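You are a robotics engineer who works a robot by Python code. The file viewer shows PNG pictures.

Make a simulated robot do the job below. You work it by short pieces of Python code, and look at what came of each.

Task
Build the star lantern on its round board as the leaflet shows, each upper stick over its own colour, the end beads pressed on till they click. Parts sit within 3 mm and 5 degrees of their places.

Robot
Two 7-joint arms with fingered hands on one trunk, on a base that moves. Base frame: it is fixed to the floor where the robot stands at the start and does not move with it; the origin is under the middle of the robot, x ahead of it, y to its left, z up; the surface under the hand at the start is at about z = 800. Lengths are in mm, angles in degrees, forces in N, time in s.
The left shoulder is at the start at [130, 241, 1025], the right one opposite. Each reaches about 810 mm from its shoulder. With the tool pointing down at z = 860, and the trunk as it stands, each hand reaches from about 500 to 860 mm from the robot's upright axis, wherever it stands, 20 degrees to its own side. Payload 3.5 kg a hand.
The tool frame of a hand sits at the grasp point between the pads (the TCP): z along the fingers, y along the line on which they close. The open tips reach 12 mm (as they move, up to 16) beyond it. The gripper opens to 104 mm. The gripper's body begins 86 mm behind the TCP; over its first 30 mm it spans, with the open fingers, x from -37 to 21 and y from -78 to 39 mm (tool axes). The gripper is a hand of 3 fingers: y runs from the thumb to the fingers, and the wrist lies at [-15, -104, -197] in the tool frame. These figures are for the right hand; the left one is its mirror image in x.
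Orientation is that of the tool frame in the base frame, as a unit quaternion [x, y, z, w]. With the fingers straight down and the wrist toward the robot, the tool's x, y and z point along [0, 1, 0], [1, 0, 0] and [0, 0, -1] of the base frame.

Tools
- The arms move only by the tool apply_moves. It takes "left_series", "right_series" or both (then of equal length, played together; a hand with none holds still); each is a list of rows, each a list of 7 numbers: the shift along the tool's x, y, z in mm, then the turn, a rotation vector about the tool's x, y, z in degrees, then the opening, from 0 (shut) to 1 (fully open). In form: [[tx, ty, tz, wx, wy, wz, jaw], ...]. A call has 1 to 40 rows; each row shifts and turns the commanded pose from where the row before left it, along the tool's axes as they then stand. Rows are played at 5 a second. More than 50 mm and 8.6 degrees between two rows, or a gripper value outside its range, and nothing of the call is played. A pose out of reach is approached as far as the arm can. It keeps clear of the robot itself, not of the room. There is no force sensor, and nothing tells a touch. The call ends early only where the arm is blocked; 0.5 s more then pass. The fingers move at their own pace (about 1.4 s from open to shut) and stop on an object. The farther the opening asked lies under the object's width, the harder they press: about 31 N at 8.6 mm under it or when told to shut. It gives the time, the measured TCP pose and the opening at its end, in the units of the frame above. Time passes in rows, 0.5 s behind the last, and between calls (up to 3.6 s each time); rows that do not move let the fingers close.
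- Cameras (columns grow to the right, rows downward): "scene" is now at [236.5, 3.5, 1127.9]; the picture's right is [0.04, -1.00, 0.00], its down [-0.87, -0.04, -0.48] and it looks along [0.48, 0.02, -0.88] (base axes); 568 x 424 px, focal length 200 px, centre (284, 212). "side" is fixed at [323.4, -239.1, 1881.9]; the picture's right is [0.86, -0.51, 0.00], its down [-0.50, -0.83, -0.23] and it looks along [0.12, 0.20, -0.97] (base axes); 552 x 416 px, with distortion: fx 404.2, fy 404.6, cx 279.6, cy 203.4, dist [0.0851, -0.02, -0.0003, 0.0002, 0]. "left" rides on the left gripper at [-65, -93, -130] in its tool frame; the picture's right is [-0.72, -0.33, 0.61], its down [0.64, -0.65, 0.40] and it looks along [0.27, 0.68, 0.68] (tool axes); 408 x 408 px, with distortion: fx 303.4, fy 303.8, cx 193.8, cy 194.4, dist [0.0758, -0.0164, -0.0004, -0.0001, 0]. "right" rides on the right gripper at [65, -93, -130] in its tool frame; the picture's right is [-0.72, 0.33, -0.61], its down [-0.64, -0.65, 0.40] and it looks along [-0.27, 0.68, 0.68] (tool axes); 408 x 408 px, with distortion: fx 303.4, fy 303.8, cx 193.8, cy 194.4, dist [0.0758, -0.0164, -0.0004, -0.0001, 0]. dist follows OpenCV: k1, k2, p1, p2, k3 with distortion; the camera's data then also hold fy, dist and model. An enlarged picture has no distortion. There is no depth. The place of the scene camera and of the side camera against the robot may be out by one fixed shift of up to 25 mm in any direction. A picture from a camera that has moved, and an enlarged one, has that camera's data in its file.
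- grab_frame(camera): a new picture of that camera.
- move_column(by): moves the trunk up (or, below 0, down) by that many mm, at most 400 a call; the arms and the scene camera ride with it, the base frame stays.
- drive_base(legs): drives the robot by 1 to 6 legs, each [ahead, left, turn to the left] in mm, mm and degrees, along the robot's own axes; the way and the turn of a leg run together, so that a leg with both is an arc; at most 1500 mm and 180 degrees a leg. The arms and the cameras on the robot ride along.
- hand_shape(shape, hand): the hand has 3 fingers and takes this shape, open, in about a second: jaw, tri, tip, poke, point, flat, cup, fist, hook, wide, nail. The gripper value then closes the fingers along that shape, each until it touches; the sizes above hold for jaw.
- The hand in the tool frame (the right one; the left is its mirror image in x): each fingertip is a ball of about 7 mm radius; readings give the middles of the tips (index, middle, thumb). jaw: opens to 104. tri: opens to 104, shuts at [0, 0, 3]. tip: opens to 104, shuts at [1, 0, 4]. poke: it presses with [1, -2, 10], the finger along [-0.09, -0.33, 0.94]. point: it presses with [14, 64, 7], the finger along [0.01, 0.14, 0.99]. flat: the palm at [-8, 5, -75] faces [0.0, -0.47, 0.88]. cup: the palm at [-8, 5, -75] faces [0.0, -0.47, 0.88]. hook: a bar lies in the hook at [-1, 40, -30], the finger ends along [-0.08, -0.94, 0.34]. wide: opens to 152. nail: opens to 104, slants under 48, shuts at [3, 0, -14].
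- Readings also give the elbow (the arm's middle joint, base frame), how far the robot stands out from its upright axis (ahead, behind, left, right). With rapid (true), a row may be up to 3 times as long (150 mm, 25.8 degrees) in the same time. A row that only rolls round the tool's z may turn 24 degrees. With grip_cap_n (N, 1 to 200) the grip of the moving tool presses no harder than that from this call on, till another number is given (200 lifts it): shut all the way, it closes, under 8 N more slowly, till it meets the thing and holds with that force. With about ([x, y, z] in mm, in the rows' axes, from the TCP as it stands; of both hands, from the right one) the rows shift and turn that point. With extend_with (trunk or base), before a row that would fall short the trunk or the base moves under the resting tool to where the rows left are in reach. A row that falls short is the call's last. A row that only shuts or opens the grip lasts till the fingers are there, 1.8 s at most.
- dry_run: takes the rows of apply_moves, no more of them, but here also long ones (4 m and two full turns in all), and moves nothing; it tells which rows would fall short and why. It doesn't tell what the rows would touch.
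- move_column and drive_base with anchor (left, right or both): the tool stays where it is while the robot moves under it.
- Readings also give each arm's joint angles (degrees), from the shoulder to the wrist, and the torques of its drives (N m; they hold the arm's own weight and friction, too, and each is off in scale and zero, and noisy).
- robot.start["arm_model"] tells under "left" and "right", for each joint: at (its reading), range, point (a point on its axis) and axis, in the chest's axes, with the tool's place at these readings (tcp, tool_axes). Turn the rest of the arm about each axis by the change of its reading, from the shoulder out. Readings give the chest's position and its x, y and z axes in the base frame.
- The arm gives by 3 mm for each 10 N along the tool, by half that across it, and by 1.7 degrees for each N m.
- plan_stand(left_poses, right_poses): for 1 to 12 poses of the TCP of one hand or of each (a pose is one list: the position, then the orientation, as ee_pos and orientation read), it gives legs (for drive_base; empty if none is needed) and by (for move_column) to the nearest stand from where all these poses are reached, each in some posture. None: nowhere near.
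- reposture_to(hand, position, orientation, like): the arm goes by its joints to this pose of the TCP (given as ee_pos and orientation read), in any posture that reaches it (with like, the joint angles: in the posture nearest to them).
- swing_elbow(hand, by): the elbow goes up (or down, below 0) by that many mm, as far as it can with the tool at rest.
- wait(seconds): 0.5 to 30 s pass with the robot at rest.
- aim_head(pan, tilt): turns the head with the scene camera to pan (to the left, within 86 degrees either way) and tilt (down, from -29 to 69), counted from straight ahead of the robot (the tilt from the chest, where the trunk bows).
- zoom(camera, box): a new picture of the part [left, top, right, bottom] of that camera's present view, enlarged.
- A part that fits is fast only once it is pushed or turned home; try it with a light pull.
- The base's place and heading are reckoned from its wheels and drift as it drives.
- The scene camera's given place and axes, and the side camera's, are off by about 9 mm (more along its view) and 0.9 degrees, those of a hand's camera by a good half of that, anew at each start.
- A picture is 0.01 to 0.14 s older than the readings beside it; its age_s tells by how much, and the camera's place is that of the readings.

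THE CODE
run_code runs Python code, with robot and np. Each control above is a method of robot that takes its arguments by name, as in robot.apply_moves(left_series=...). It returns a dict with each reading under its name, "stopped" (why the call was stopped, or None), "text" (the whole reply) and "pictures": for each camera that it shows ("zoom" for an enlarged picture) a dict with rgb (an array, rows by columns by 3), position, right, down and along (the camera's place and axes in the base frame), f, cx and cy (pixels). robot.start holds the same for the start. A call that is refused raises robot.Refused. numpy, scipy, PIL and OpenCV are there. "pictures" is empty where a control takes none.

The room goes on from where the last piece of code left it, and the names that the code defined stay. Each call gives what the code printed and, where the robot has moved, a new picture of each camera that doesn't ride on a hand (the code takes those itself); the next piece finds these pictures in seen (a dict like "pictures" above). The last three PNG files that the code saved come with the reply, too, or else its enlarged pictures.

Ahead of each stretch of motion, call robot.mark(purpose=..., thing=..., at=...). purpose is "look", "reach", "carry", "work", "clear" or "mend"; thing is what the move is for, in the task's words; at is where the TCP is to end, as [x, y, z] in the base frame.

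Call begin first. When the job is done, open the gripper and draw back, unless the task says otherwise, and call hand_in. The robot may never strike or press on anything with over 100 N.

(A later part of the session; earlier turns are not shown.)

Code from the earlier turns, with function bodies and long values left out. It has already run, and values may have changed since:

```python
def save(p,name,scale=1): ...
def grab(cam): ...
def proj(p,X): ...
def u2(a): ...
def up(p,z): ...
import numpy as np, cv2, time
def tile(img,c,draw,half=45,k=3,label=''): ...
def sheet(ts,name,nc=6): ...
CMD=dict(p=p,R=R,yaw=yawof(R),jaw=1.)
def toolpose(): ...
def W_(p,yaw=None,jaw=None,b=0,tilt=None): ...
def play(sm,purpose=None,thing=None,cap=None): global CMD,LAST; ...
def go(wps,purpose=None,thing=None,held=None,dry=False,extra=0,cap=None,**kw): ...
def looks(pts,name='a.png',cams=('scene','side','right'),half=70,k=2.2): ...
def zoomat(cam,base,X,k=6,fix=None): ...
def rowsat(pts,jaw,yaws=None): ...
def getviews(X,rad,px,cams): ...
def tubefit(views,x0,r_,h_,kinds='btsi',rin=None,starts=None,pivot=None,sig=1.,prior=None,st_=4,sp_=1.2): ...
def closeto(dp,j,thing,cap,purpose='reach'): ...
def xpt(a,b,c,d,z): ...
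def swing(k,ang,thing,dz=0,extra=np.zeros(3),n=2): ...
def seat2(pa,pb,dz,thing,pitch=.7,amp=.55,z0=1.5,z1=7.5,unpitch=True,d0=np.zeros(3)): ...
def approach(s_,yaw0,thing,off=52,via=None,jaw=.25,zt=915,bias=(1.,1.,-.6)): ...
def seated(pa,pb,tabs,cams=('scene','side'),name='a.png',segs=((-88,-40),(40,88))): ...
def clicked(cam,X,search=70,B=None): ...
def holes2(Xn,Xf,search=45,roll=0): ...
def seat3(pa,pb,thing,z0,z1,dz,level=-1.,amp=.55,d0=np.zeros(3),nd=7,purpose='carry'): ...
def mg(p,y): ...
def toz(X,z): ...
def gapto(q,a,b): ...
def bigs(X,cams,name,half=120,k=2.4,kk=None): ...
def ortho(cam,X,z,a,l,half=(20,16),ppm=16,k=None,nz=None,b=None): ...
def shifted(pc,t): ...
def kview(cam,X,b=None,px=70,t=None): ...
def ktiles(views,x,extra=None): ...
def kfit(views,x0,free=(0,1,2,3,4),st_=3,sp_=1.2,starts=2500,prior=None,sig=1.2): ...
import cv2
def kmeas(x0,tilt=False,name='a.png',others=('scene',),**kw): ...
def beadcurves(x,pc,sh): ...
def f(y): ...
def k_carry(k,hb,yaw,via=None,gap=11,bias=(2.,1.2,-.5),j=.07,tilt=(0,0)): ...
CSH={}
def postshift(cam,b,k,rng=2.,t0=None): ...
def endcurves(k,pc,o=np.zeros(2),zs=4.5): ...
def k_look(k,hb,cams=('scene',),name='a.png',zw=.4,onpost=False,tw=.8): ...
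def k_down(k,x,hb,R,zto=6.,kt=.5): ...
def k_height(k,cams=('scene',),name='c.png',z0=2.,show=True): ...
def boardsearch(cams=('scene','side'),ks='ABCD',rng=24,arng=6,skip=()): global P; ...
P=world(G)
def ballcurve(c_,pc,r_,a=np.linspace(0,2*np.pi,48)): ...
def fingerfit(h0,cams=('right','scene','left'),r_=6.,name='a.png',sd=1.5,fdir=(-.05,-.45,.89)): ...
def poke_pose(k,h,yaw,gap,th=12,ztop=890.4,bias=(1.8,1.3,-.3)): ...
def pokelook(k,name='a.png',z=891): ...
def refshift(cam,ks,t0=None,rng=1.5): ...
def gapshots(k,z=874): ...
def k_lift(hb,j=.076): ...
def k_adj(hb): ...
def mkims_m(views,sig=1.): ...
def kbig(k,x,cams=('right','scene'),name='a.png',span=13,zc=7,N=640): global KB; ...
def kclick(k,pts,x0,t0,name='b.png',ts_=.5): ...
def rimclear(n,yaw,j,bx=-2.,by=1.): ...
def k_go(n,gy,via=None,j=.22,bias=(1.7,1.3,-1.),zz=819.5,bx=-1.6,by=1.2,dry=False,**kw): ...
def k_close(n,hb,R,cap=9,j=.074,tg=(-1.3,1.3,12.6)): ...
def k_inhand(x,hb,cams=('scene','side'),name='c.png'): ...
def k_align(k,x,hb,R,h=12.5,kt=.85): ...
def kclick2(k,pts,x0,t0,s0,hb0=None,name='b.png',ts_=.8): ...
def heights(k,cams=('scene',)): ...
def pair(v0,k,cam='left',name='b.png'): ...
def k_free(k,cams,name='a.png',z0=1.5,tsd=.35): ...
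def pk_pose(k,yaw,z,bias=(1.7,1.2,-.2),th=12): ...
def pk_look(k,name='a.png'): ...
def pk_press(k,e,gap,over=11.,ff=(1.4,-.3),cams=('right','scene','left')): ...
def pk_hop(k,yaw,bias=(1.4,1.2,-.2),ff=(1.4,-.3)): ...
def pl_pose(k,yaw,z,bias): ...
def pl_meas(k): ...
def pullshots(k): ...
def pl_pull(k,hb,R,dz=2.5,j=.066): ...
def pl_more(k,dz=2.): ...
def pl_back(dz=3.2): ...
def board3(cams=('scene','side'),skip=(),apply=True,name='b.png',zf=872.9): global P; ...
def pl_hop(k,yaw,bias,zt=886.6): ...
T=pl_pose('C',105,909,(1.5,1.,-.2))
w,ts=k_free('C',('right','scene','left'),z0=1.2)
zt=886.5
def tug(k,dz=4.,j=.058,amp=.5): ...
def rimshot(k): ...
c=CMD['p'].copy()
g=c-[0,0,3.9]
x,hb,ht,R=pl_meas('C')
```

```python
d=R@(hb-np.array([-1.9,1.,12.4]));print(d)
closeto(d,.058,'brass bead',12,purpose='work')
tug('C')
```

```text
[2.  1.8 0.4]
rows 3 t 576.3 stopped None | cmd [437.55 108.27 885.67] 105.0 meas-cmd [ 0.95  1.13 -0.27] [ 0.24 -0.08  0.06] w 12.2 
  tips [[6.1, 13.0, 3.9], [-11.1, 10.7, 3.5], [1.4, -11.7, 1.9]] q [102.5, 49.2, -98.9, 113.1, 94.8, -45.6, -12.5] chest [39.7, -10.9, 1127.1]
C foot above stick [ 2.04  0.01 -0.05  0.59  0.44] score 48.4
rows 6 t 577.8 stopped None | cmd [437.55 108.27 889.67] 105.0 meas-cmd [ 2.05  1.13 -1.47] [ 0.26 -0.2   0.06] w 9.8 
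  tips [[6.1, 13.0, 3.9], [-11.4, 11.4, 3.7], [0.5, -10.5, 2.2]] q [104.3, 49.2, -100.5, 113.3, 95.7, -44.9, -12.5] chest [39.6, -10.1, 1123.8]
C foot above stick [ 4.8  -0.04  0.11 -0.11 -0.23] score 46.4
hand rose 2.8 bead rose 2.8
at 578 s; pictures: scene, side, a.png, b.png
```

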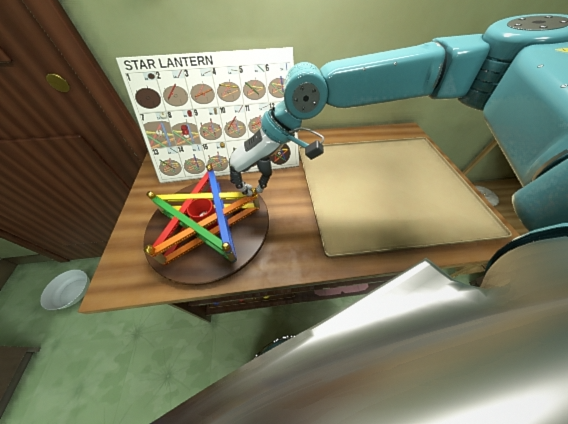

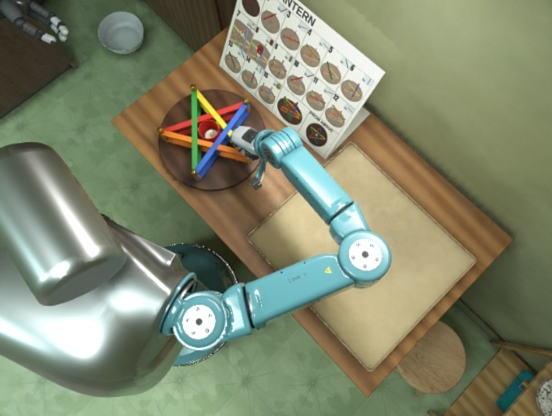

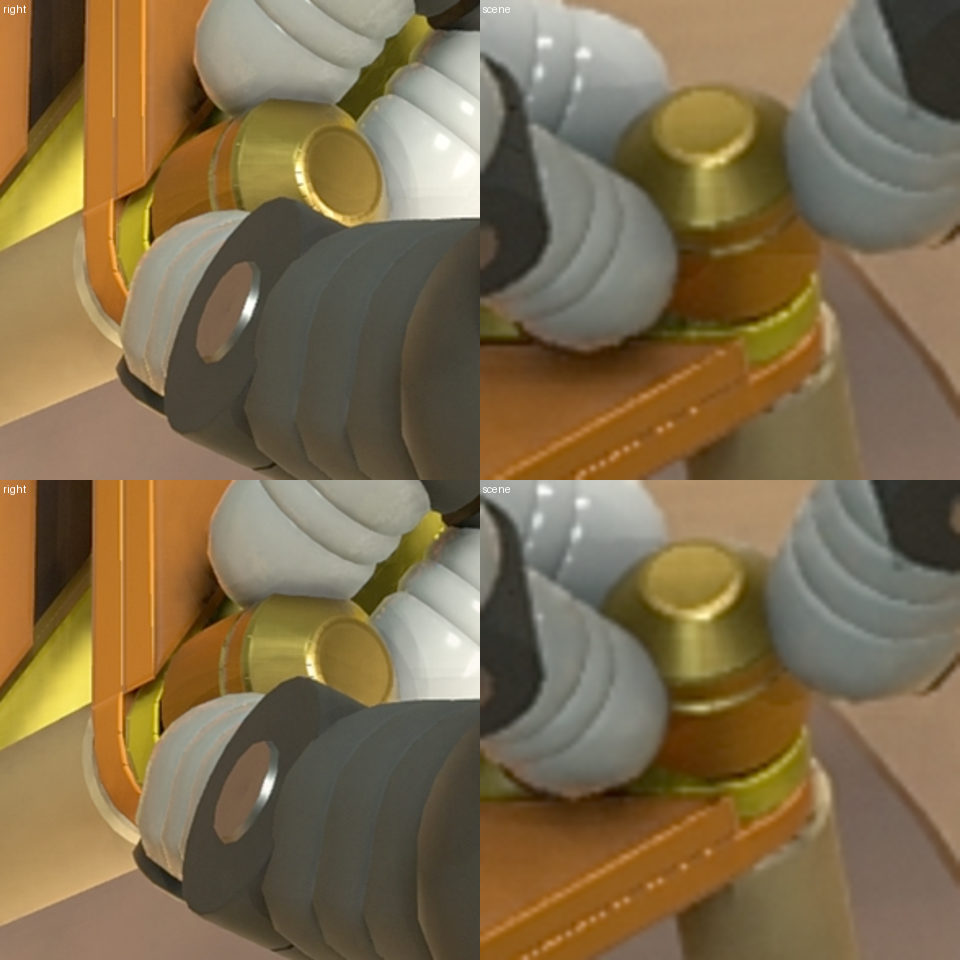

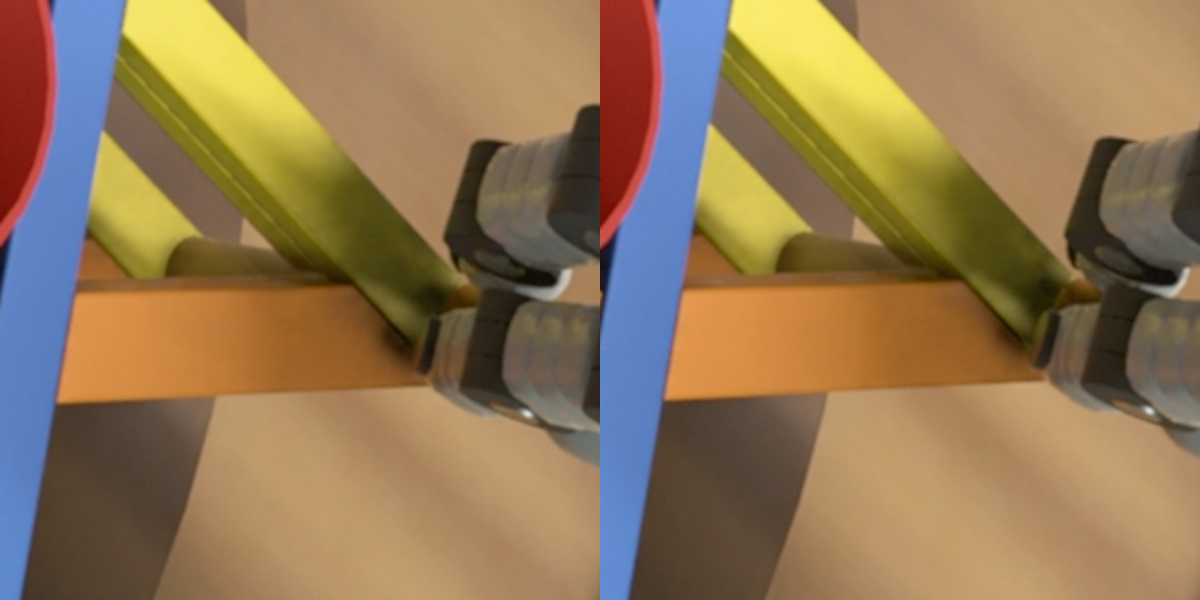

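```python
import inspect
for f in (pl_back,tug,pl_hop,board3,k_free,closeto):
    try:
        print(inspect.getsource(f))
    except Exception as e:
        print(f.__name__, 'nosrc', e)
print(CMD)
pl_back(3.6)
print(CMD)
print(board3(skip=(('side','A'),('side','C'))))
```

```text
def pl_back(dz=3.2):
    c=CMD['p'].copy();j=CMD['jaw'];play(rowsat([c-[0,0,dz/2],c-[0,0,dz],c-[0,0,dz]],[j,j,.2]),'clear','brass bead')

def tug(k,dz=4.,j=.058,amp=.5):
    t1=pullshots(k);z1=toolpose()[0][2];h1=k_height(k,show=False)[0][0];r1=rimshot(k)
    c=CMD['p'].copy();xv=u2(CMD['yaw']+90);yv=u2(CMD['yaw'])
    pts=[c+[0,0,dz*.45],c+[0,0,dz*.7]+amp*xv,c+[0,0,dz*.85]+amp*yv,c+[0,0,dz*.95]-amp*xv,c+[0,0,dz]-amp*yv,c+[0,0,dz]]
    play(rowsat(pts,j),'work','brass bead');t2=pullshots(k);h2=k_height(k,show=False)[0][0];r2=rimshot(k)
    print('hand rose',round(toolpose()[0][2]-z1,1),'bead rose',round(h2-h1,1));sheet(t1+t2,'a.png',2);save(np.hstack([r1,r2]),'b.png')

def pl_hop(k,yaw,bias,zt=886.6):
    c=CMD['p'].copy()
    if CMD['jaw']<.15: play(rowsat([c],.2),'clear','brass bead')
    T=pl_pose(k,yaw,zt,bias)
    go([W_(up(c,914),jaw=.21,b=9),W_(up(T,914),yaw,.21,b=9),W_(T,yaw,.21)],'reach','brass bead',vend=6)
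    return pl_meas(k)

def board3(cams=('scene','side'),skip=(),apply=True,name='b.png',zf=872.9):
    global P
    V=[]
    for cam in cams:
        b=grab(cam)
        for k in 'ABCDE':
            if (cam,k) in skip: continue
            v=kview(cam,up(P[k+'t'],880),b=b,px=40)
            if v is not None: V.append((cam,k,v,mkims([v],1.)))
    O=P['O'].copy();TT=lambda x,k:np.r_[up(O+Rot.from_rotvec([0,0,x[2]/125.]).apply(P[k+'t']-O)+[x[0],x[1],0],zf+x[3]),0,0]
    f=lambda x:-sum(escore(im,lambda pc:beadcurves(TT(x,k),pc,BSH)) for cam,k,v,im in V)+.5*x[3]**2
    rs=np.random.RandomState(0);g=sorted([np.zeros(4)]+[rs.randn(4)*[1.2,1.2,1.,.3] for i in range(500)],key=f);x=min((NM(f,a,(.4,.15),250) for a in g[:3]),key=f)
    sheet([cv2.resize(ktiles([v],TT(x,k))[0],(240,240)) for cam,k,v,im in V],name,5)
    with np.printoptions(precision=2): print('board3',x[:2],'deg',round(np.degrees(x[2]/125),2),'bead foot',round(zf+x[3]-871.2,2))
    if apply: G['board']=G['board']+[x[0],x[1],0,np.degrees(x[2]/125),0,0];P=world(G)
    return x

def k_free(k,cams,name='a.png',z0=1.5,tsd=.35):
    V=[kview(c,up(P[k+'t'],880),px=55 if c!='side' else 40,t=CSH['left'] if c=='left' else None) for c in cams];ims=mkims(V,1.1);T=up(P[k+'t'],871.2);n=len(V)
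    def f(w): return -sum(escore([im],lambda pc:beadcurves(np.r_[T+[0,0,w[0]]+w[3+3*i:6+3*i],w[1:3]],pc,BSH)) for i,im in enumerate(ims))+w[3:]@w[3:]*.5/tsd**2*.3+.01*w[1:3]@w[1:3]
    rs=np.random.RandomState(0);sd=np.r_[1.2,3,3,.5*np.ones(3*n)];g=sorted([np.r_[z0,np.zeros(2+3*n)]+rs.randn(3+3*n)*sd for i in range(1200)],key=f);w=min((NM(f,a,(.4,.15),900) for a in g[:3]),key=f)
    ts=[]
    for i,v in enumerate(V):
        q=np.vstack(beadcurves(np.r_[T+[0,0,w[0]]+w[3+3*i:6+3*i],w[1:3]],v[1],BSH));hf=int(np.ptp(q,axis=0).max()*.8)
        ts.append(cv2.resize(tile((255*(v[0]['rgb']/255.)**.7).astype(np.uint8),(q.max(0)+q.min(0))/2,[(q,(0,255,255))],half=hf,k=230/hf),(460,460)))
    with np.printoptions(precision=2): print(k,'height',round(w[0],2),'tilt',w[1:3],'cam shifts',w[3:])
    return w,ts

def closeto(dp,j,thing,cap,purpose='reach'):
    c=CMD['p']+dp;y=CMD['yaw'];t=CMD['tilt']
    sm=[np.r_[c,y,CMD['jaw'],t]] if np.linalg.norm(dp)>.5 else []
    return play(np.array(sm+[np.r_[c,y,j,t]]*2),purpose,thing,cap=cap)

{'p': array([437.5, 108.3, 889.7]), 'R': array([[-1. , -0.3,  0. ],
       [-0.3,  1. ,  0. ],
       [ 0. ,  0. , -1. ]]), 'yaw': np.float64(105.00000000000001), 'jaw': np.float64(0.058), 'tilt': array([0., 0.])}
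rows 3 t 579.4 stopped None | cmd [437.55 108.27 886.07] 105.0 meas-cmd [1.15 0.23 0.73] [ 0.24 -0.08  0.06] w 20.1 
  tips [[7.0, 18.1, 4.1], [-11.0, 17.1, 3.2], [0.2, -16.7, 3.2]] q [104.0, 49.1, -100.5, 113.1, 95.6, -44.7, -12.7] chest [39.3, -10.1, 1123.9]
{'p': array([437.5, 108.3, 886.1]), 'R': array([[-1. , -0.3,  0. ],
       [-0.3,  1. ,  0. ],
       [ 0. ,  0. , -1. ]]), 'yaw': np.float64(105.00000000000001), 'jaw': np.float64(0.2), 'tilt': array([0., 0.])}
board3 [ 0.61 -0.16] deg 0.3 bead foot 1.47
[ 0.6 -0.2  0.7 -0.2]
at 579 s; pictures: scene, side, b.png
```

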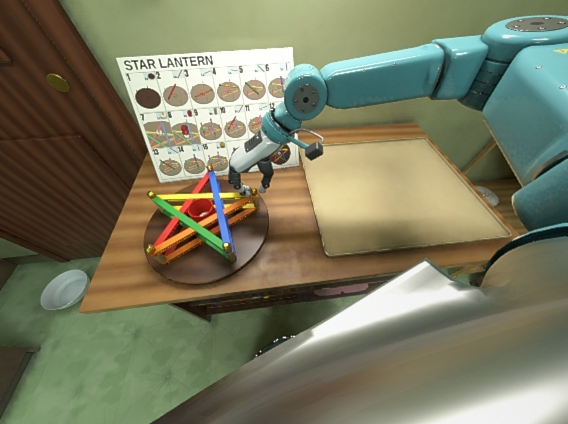

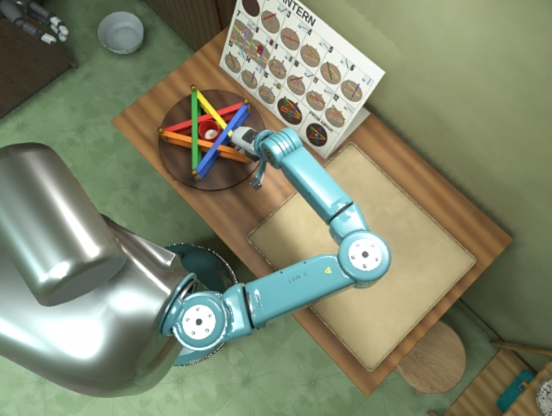

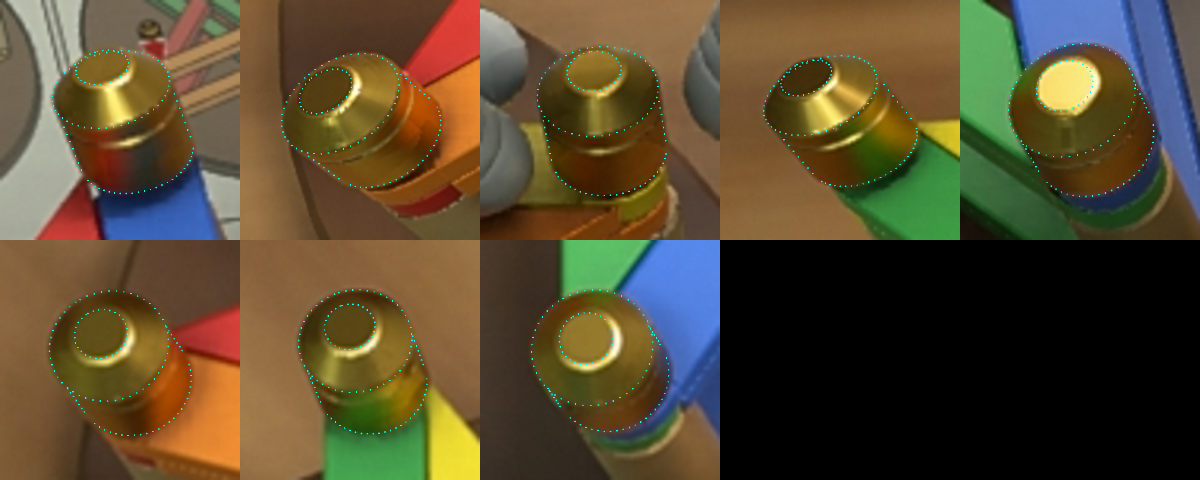

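```python
x,hb,ht,R=pl_hop('B',125,(0.8,0.5,0),zt=885.8)
print(x,hb,ht, R@(hb-[-1.9,1,12.4]))
```

```text
rows 12 t 582.1 stopped None | cmd [276.75 282.51 885.8 ] 125.0 meas-cmd [ 1.05  0.99 -0.3 ] [ 0.03 -0.11  0.17] w 21.9 
  tips [[7.0, 18.1, 4.1], [-11.0, 17.1, 3.2], [-0.1, -17.9, 2.8]] q [101.3, 7.7, -97.1, 92.0, 96.6, -46.4, -12.0] chest [39.2, -9.7, 1126.6]
bead [278.31 283.41 873.6    0.     0.  ] score 45.8 tool foot [-0.35 -0.36 11.9 ] top [-0.38 -0.37 -4.  ]
[278.3 283.4 873.6   0.    0. ] [-0.3 -0.4 11.9] [-0.4 -0.4 -4. ] [-0.5 -2.   0.5]
at 582 s; pictures: scene, side, a.png
```

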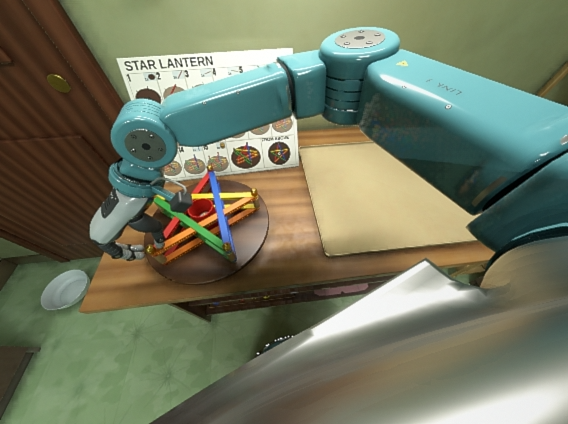

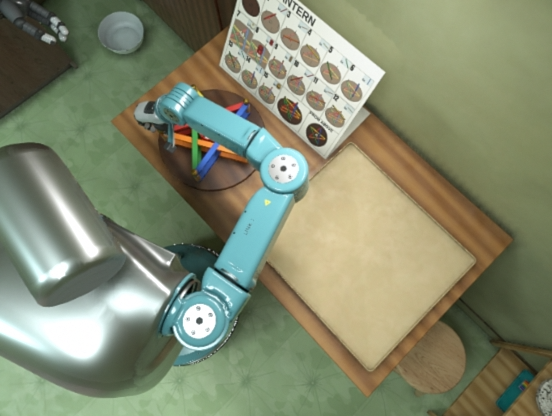

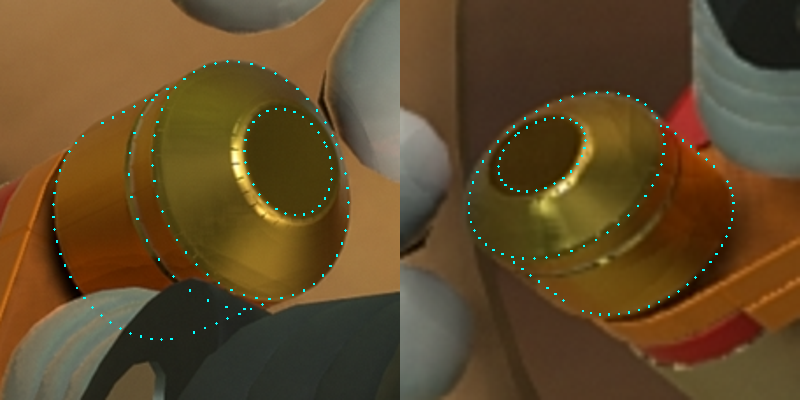

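```python
closeto(R@(hb-[-1.9,1,12.4]),.058,'brass bead',12,purpose='work')
tug('B')
```

```text
rows 3 t 583.7 stopped None | cmd [276.27 280.5  886.3 ] 125.0 meas-cmd [1.03 1.7  0.1 ] [0.11 0.03 0.17] w 10.3 
  tips [[6.1, 10.1, 3.4], [-10.7, 11.9, 3.7], [0.7, -10.8, 2.7]] q [101.3, 8.1, -97.2, 92.8, 96.2, -46.2, -11.5] chest [39.1, -9.5, 1126.6]
B foot above stick [ 2.69  0.07 -0.04 -0.32  0.85] score 48.7
rows 6 t 585.0 stopped None | cmd [276.27 280.5  890.3 ] 125.0 meas-cmd [ 1.13  0.5  -0.8 ] [ 0.03 -0.11  0.02] w 10.4 
  tips [[6.1, 10.1, 3.4], [-10.7, 11.9, 3.7], [0.7, -10.8, 2.7]] q [101.5, 8.2, -96.8, 92.8, 96.6, -46.7, -11.5] chest [39.2, -9.5, 1126.5]
B foot above stick [ 5.71  0.13 -0.07  0.01  1.62] score 38.7
hand rose 3.1 bead rose 3.0
at 585 s; pictures: scene, side, a.png, b.png
```

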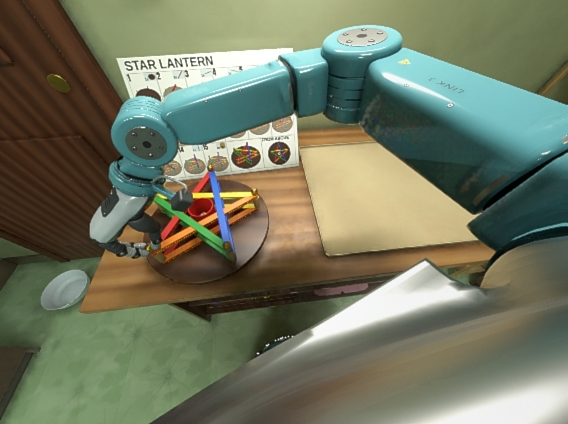

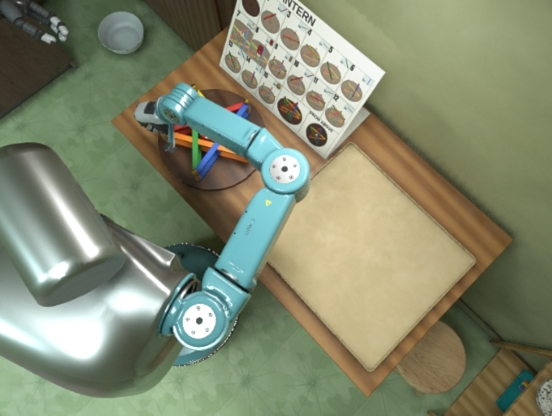

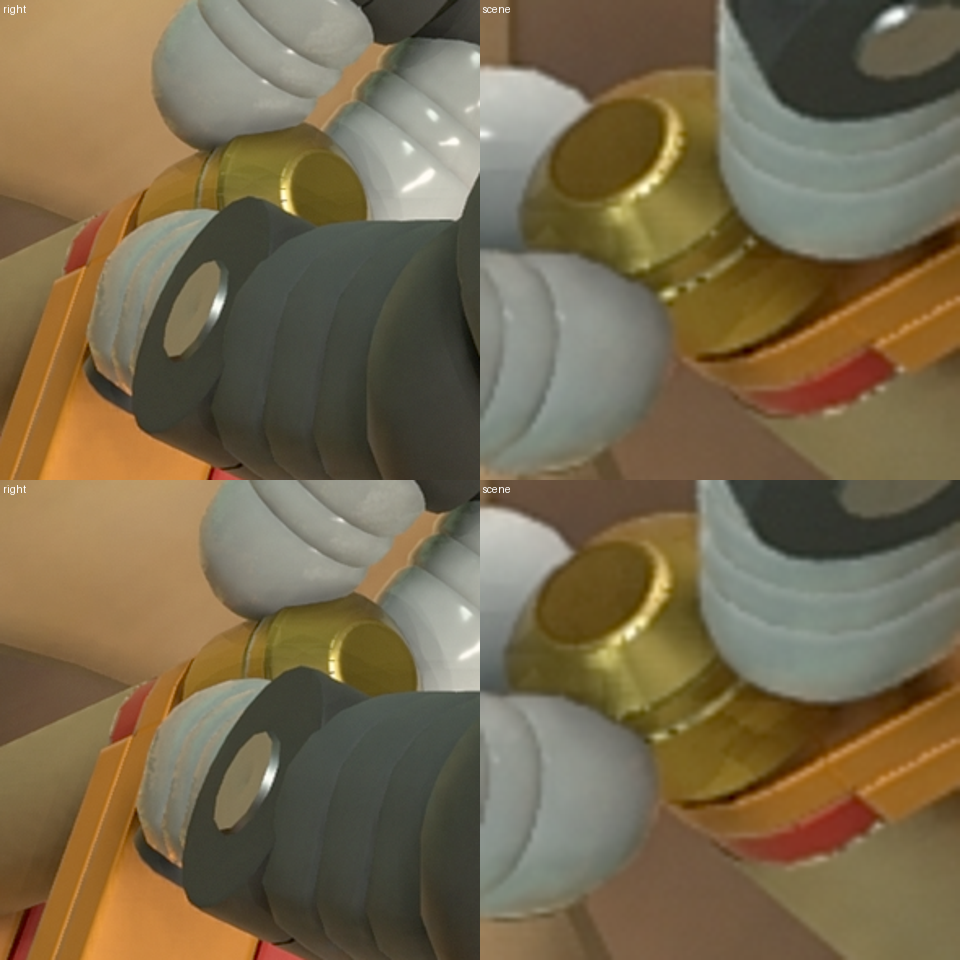

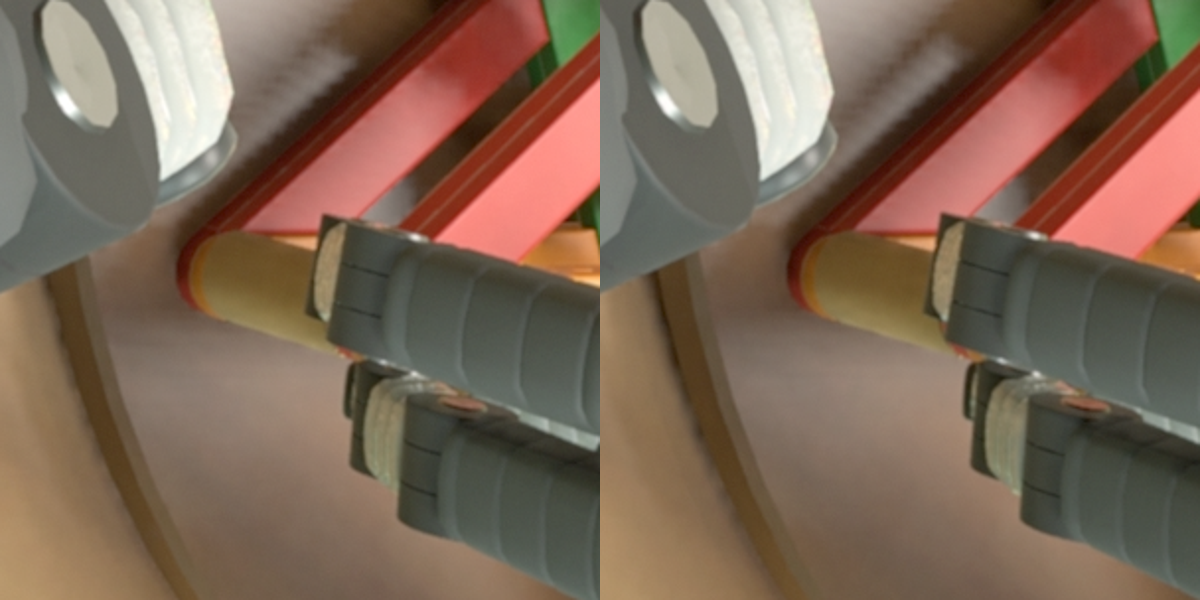

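```python
pl_back(3.6)
print(board3(skip=(('side','A'),('side','B'),('side','C'),('scene','D'),('side','D'),('side','E'))))
w,ts=k_free('A',('scene','left'));save(np.hstack(ts),'a.png')
print({k:P[k+'t'] for k in 'ABCDE'})
```

```text
rows 3 t 586.9 stopped None | cmd [276.27 280.5  886.7 ] 125.0 meas-cmd [-0.27  1.4   1.3 ] [ 0.18 -0.18  0.17] w 19.2 
  tips [[5.9, 17.3, 4.3], [-12.2, 17.8, 3.9], [-0.7, -18.4, 3.3]] q [101.3, 8.1, -96.9, 92.7, 96.3, -46.5, -11.5] chest [39.2, -9.6, 1126.6]
board3 [0.4 0.1] deg -0.07 bead foot 1.24
[ 0.4  0.1 -0.2 -0.5]
A height 2.02 tilt [-0.2  -0.88] cam shifts [-0.22 -0.16 -0.38 -0.54 -0.85  0.37]
{'A': array([512.2, 239. , 880.2]), 'B': array([278.9, 284.8, 880.2]), 'C': array([440.7, 110.6, 880.2]), 'D': array([412.2, 346.6, 880.2]), 'E': array([296.5, 138.9, 880.2])}
at 587 s; pictures: scene, side, b.png, a.png
```

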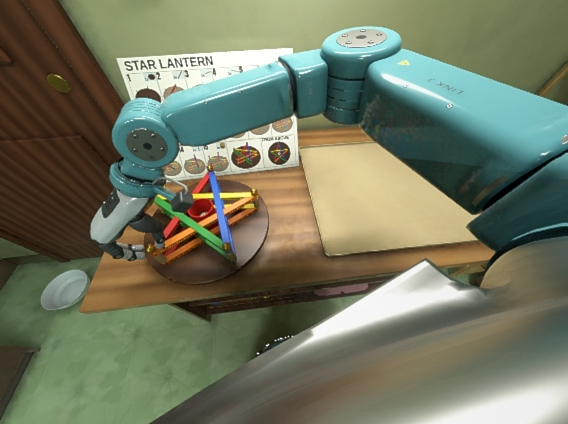

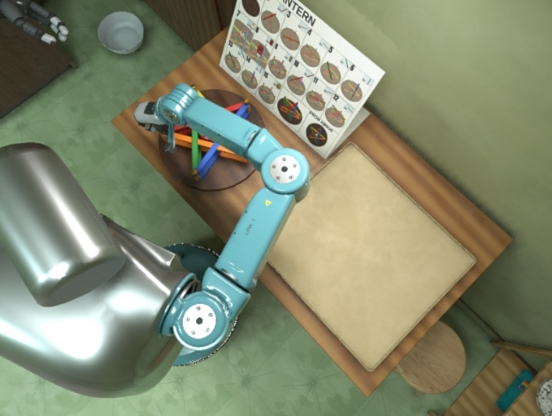

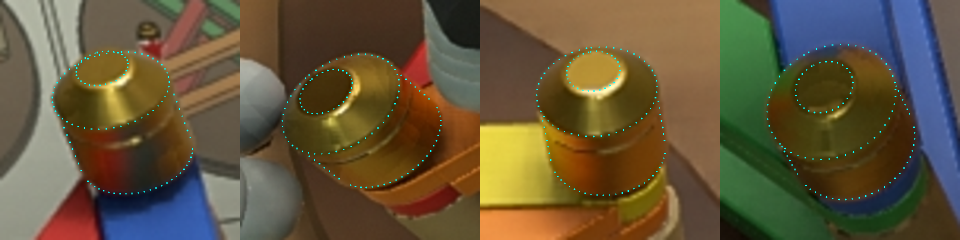

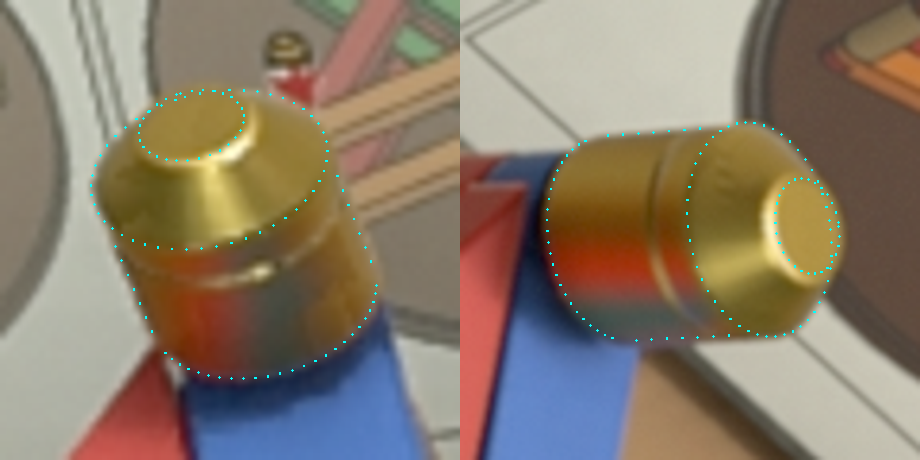

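```python
x,hb,ht,R=pl_hop('A',100,(0.5,0.,0),zt=886.0)
print(x,hb,ht, R@(hb-[-1.9,1,12.4]))
```

```text
rows 12 t 589.6 stopped None | cmd [510.23 237.89 886.  ] 100.0 meas-cmd [1.97 1.21 0.9 ] [0.21 0.25 0.33] w 20.6 
  tips [[6.3, 17.6, 4.2], [-10.7, 17.5, 3.8], [-0.9, -19.3, 3.1]] q [98.3, 23.8, -92.6, 73.4, 102.9, -50.5, -24.2] chest [38.9, -11.0, 1127.6]
bead [512.37 238.69 873.31   0.     0.  ] score 43.2 tool foot [-0.14 -0.49 13.59] top [-0.09 -0.42 -2.31]
[512.4 238.7 873.3   0.    0. ] [-0.1 -0.5 13.6] [-0.1 -0.4 -2.3] [-1.5 -1.8 -1.2]
at 590 s; pictures: scene, side, a.png
```

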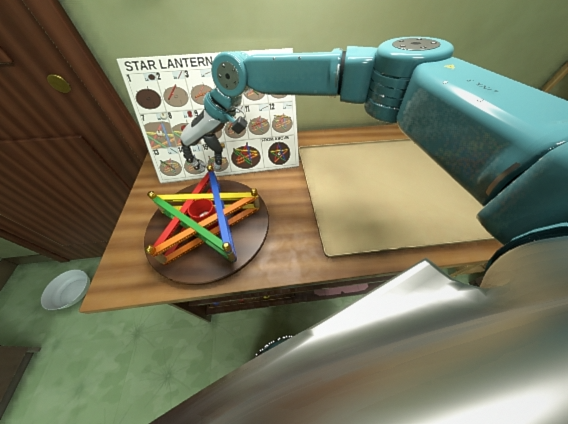

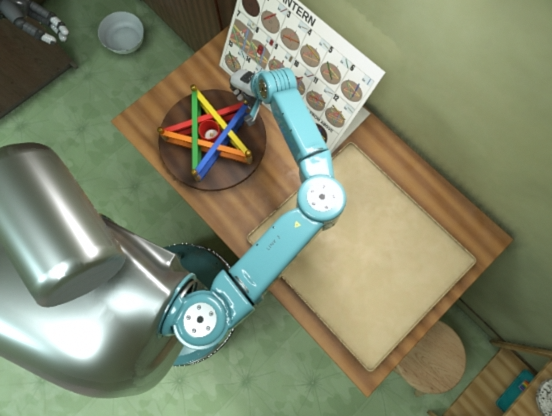

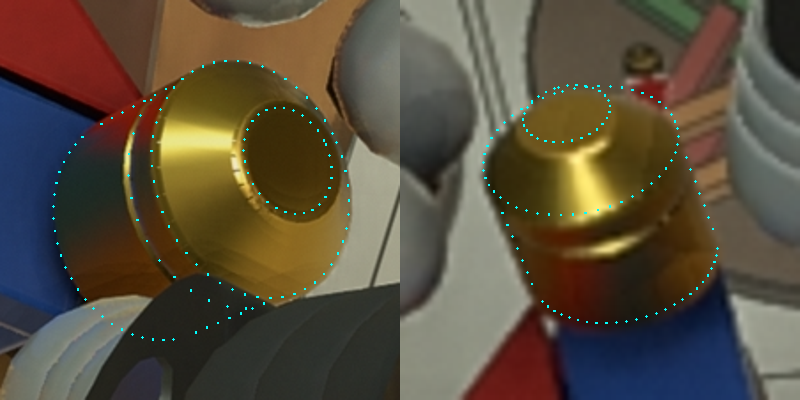

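```python
closeto(R@(hb-[-1.9,1,12.4]),.058,'brass bead',12,purpose='work')
tug('A')
```

```text
rows 3 t 590.8 stopped None | cmd [508.77 236.11 884.81] 100.0 meas-cmd [1.43 0.19 0.69] [0.21 0.25 0.33] w 10.2 
  tips [[6.3, 10.4, 2.4], [-11.1, 12.0, 4.2], [-0.2, -10.8, 3.0]] q [98.2, 24.2, -92.8, 74.3, 102.6, -50.2, -23.7] chest [38.8, -11.0, 1127.6]
A foot above stick [ 1.53  0.05 -0.09  0.46 -0.19] score 52.6
rows 6 t 592.1 stopped None | cmd [508.77 236.11 888.81] 100.0 meas-cmd [ 0.13  0.09 -1.11] [0.2  0.36 0.33] w 9.5 
  tips [[6.2, 10.5, 4.2], [-11.1, 12.0, 4.2], [1.1, -10.0, 1.6]] q [99.3, 24.1, -94.4, 74.2, 104.2, -49.4, -24.1] chest [39.0, -11.0, 1128.0]
A foot above stick [ 3.   -0.    0.    0.21 -0.27] score 48.3
hand rose 2.2 bead rose 1.5
at 592 s; pictures: scene, side, a.png, b.png
```

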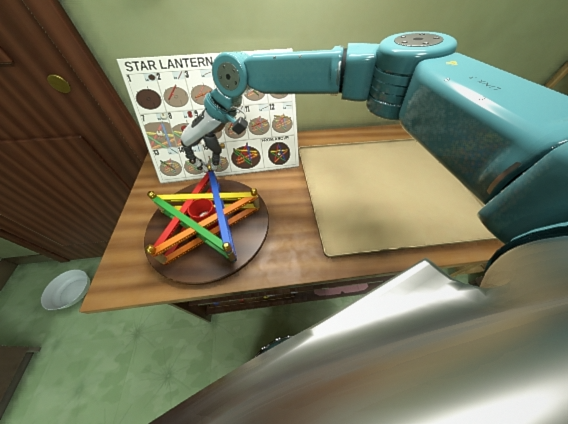

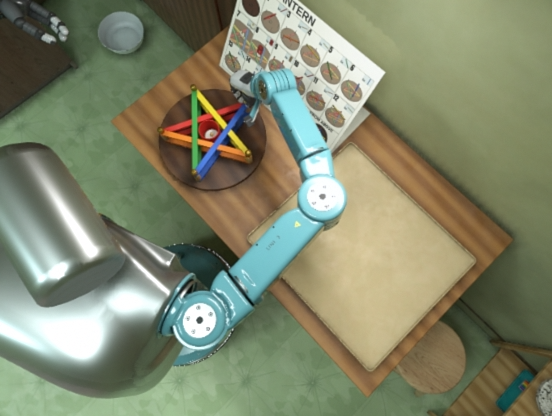

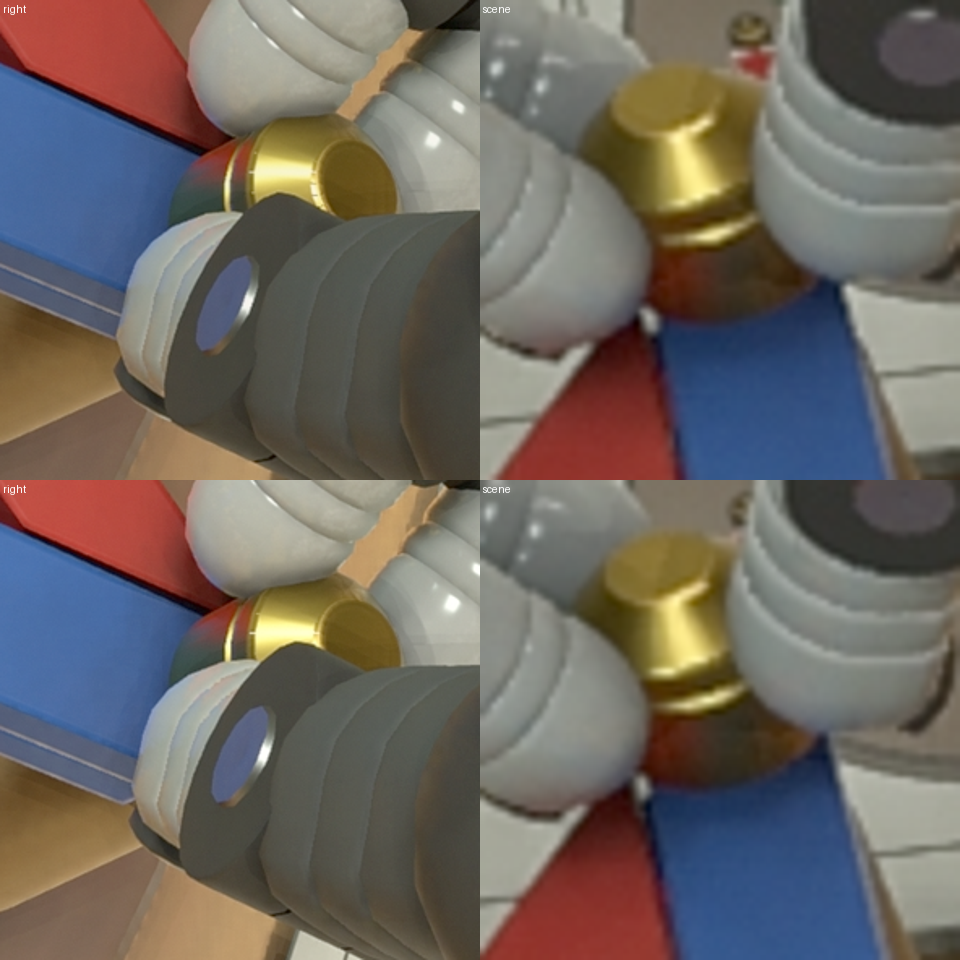

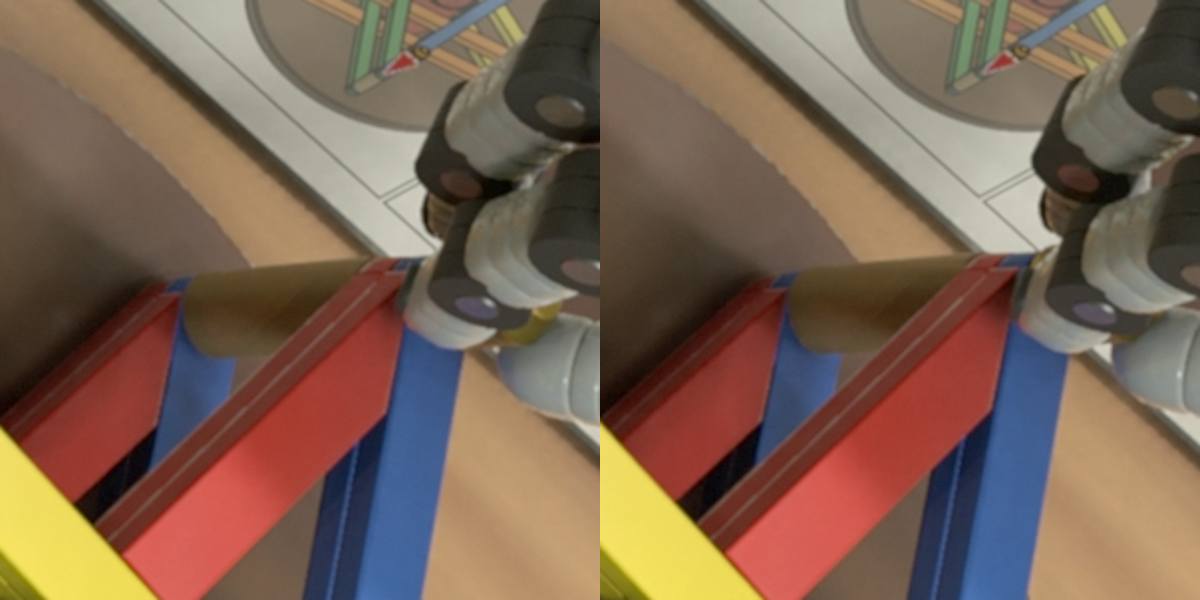

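```python
pl_back(3.4)
print(board3(skip=(('side','A'),)))
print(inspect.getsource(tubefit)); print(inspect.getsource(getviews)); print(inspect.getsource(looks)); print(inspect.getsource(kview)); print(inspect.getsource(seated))
print({k:P[k] for k in P})
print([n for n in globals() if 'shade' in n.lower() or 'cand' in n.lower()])
```

```text
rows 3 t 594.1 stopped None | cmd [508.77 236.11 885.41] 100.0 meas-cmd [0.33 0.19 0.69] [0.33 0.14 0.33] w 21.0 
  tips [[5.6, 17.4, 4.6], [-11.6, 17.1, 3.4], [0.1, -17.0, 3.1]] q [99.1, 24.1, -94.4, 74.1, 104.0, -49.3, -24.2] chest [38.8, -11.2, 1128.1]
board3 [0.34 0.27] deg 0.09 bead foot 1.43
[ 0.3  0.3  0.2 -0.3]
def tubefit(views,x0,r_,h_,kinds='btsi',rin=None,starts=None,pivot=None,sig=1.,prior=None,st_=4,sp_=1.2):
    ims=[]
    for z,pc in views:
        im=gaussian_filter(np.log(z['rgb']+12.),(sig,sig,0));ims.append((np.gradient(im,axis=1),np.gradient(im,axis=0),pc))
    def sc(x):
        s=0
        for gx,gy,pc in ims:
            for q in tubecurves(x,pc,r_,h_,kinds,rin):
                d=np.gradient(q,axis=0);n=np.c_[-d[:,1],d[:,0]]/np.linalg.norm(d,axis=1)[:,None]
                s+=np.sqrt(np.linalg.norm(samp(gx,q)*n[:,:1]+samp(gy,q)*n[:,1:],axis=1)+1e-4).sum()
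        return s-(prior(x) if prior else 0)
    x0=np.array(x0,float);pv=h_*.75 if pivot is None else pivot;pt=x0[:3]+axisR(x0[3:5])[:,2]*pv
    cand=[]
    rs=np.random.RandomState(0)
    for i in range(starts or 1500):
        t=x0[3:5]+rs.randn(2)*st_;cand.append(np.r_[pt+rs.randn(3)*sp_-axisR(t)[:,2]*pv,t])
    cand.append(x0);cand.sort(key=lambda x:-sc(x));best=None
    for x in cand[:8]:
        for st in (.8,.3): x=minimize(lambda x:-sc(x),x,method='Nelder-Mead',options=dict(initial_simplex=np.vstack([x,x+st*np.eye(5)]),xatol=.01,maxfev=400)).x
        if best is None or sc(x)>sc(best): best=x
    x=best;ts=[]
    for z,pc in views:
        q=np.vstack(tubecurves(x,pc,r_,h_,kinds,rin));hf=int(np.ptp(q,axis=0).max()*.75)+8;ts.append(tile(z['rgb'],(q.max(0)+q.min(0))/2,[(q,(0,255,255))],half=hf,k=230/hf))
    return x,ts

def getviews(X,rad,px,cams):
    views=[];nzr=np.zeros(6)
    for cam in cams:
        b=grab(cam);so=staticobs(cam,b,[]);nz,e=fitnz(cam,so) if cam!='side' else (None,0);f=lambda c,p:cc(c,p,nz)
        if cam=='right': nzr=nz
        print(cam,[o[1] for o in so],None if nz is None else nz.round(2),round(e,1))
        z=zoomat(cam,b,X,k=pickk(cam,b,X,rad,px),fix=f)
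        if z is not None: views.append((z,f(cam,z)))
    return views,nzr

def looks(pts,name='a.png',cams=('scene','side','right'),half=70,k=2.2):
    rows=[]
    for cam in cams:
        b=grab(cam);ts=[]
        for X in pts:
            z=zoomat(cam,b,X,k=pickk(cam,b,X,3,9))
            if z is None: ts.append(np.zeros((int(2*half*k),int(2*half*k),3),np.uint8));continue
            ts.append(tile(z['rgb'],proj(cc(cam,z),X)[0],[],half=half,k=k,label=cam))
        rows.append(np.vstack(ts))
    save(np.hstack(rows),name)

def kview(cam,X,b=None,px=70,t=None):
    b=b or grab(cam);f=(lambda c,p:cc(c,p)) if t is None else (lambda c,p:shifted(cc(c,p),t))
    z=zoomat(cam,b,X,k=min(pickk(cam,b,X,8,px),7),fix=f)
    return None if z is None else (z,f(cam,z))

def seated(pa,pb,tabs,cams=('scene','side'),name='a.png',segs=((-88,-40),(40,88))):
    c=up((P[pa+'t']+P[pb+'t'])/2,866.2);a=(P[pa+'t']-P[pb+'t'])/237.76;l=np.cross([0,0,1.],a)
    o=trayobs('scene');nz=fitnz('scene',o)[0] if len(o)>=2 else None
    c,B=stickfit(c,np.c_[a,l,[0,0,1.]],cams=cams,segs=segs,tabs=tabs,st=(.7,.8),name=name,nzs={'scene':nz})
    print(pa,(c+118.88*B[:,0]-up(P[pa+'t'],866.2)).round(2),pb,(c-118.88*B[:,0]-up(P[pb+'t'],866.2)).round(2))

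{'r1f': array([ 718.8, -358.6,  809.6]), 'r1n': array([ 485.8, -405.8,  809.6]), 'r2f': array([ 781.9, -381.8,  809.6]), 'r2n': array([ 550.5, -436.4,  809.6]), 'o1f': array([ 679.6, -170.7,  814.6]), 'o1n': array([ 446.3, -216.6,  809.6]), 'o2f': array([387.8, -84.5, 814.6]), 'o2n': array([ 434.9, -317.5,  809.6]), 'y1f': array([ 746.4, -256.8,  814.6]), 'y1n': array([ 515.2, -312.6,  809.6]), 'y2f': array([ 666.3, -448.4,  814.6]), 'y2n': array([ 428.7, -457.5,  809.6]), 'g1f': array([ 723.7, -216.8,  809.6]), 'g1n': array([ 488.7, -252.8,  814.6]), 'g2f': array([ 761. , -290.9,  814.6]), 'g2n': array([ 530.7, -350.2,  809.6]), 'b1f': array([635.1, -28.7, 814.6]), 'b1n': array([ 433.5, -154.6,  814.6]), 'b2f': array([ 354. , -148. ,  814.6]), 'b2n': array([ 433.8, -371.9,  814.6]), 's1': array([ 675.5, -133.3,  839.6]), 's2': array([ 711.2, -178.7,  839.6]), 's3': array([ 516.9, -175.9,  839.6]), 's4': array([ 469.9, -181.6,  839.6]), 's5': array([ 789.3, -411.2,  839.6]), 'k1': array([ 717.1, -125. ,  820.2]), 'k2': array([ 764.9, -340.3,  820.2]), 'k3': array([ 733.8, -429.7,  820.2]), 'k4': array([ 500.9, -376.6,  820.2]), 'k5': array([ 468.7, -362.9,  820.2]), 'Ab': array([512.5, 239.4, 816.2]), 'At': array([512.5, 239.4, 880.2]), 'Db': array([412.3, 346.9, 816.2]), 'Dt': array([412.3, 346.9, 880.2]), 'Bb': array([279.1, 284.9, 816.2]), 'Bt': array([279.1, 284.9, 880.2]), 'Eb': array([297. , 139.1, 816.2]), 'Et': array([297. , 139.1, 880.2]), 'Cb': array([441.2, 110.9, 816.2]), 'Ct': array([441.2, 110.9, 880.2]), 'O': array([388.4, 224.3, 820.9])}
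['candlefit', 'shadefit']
at 594 s; pictures: scene, side, b.png
```

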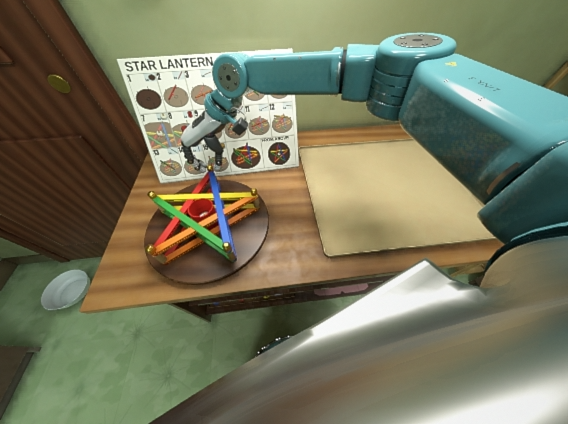

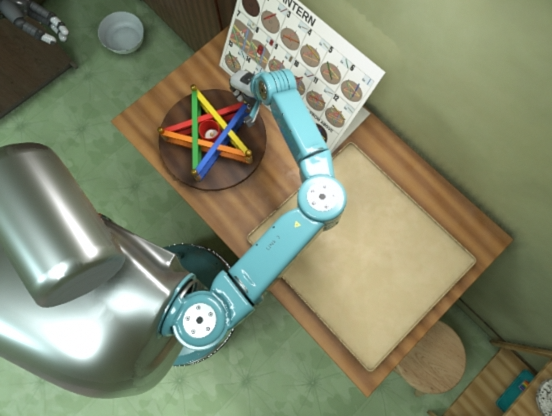

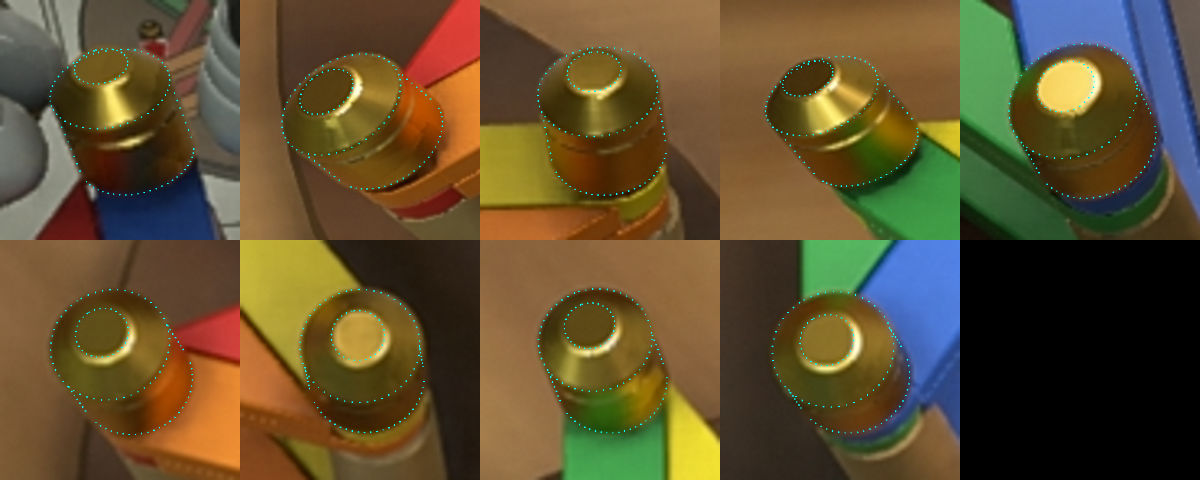

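```python
ims=[]
for cam in ('scene','side','left'):
    b=grab(cam); X=up(P['O'],860)
    z=zoomat(cam,b,X,k=5)
    if z is not None: ims.append(cv2.resize(z['rgb'],(600,int(600*z['rgb'].shape[0]/z['rgb'].shape[1])))[:448])
save(np.hstack([np.pad(i,((0,448-i.shape[0]),(0,0),(0,0))) for i in ims]),'a.png')
```

```text
at 594 s; pictures: a.png
```

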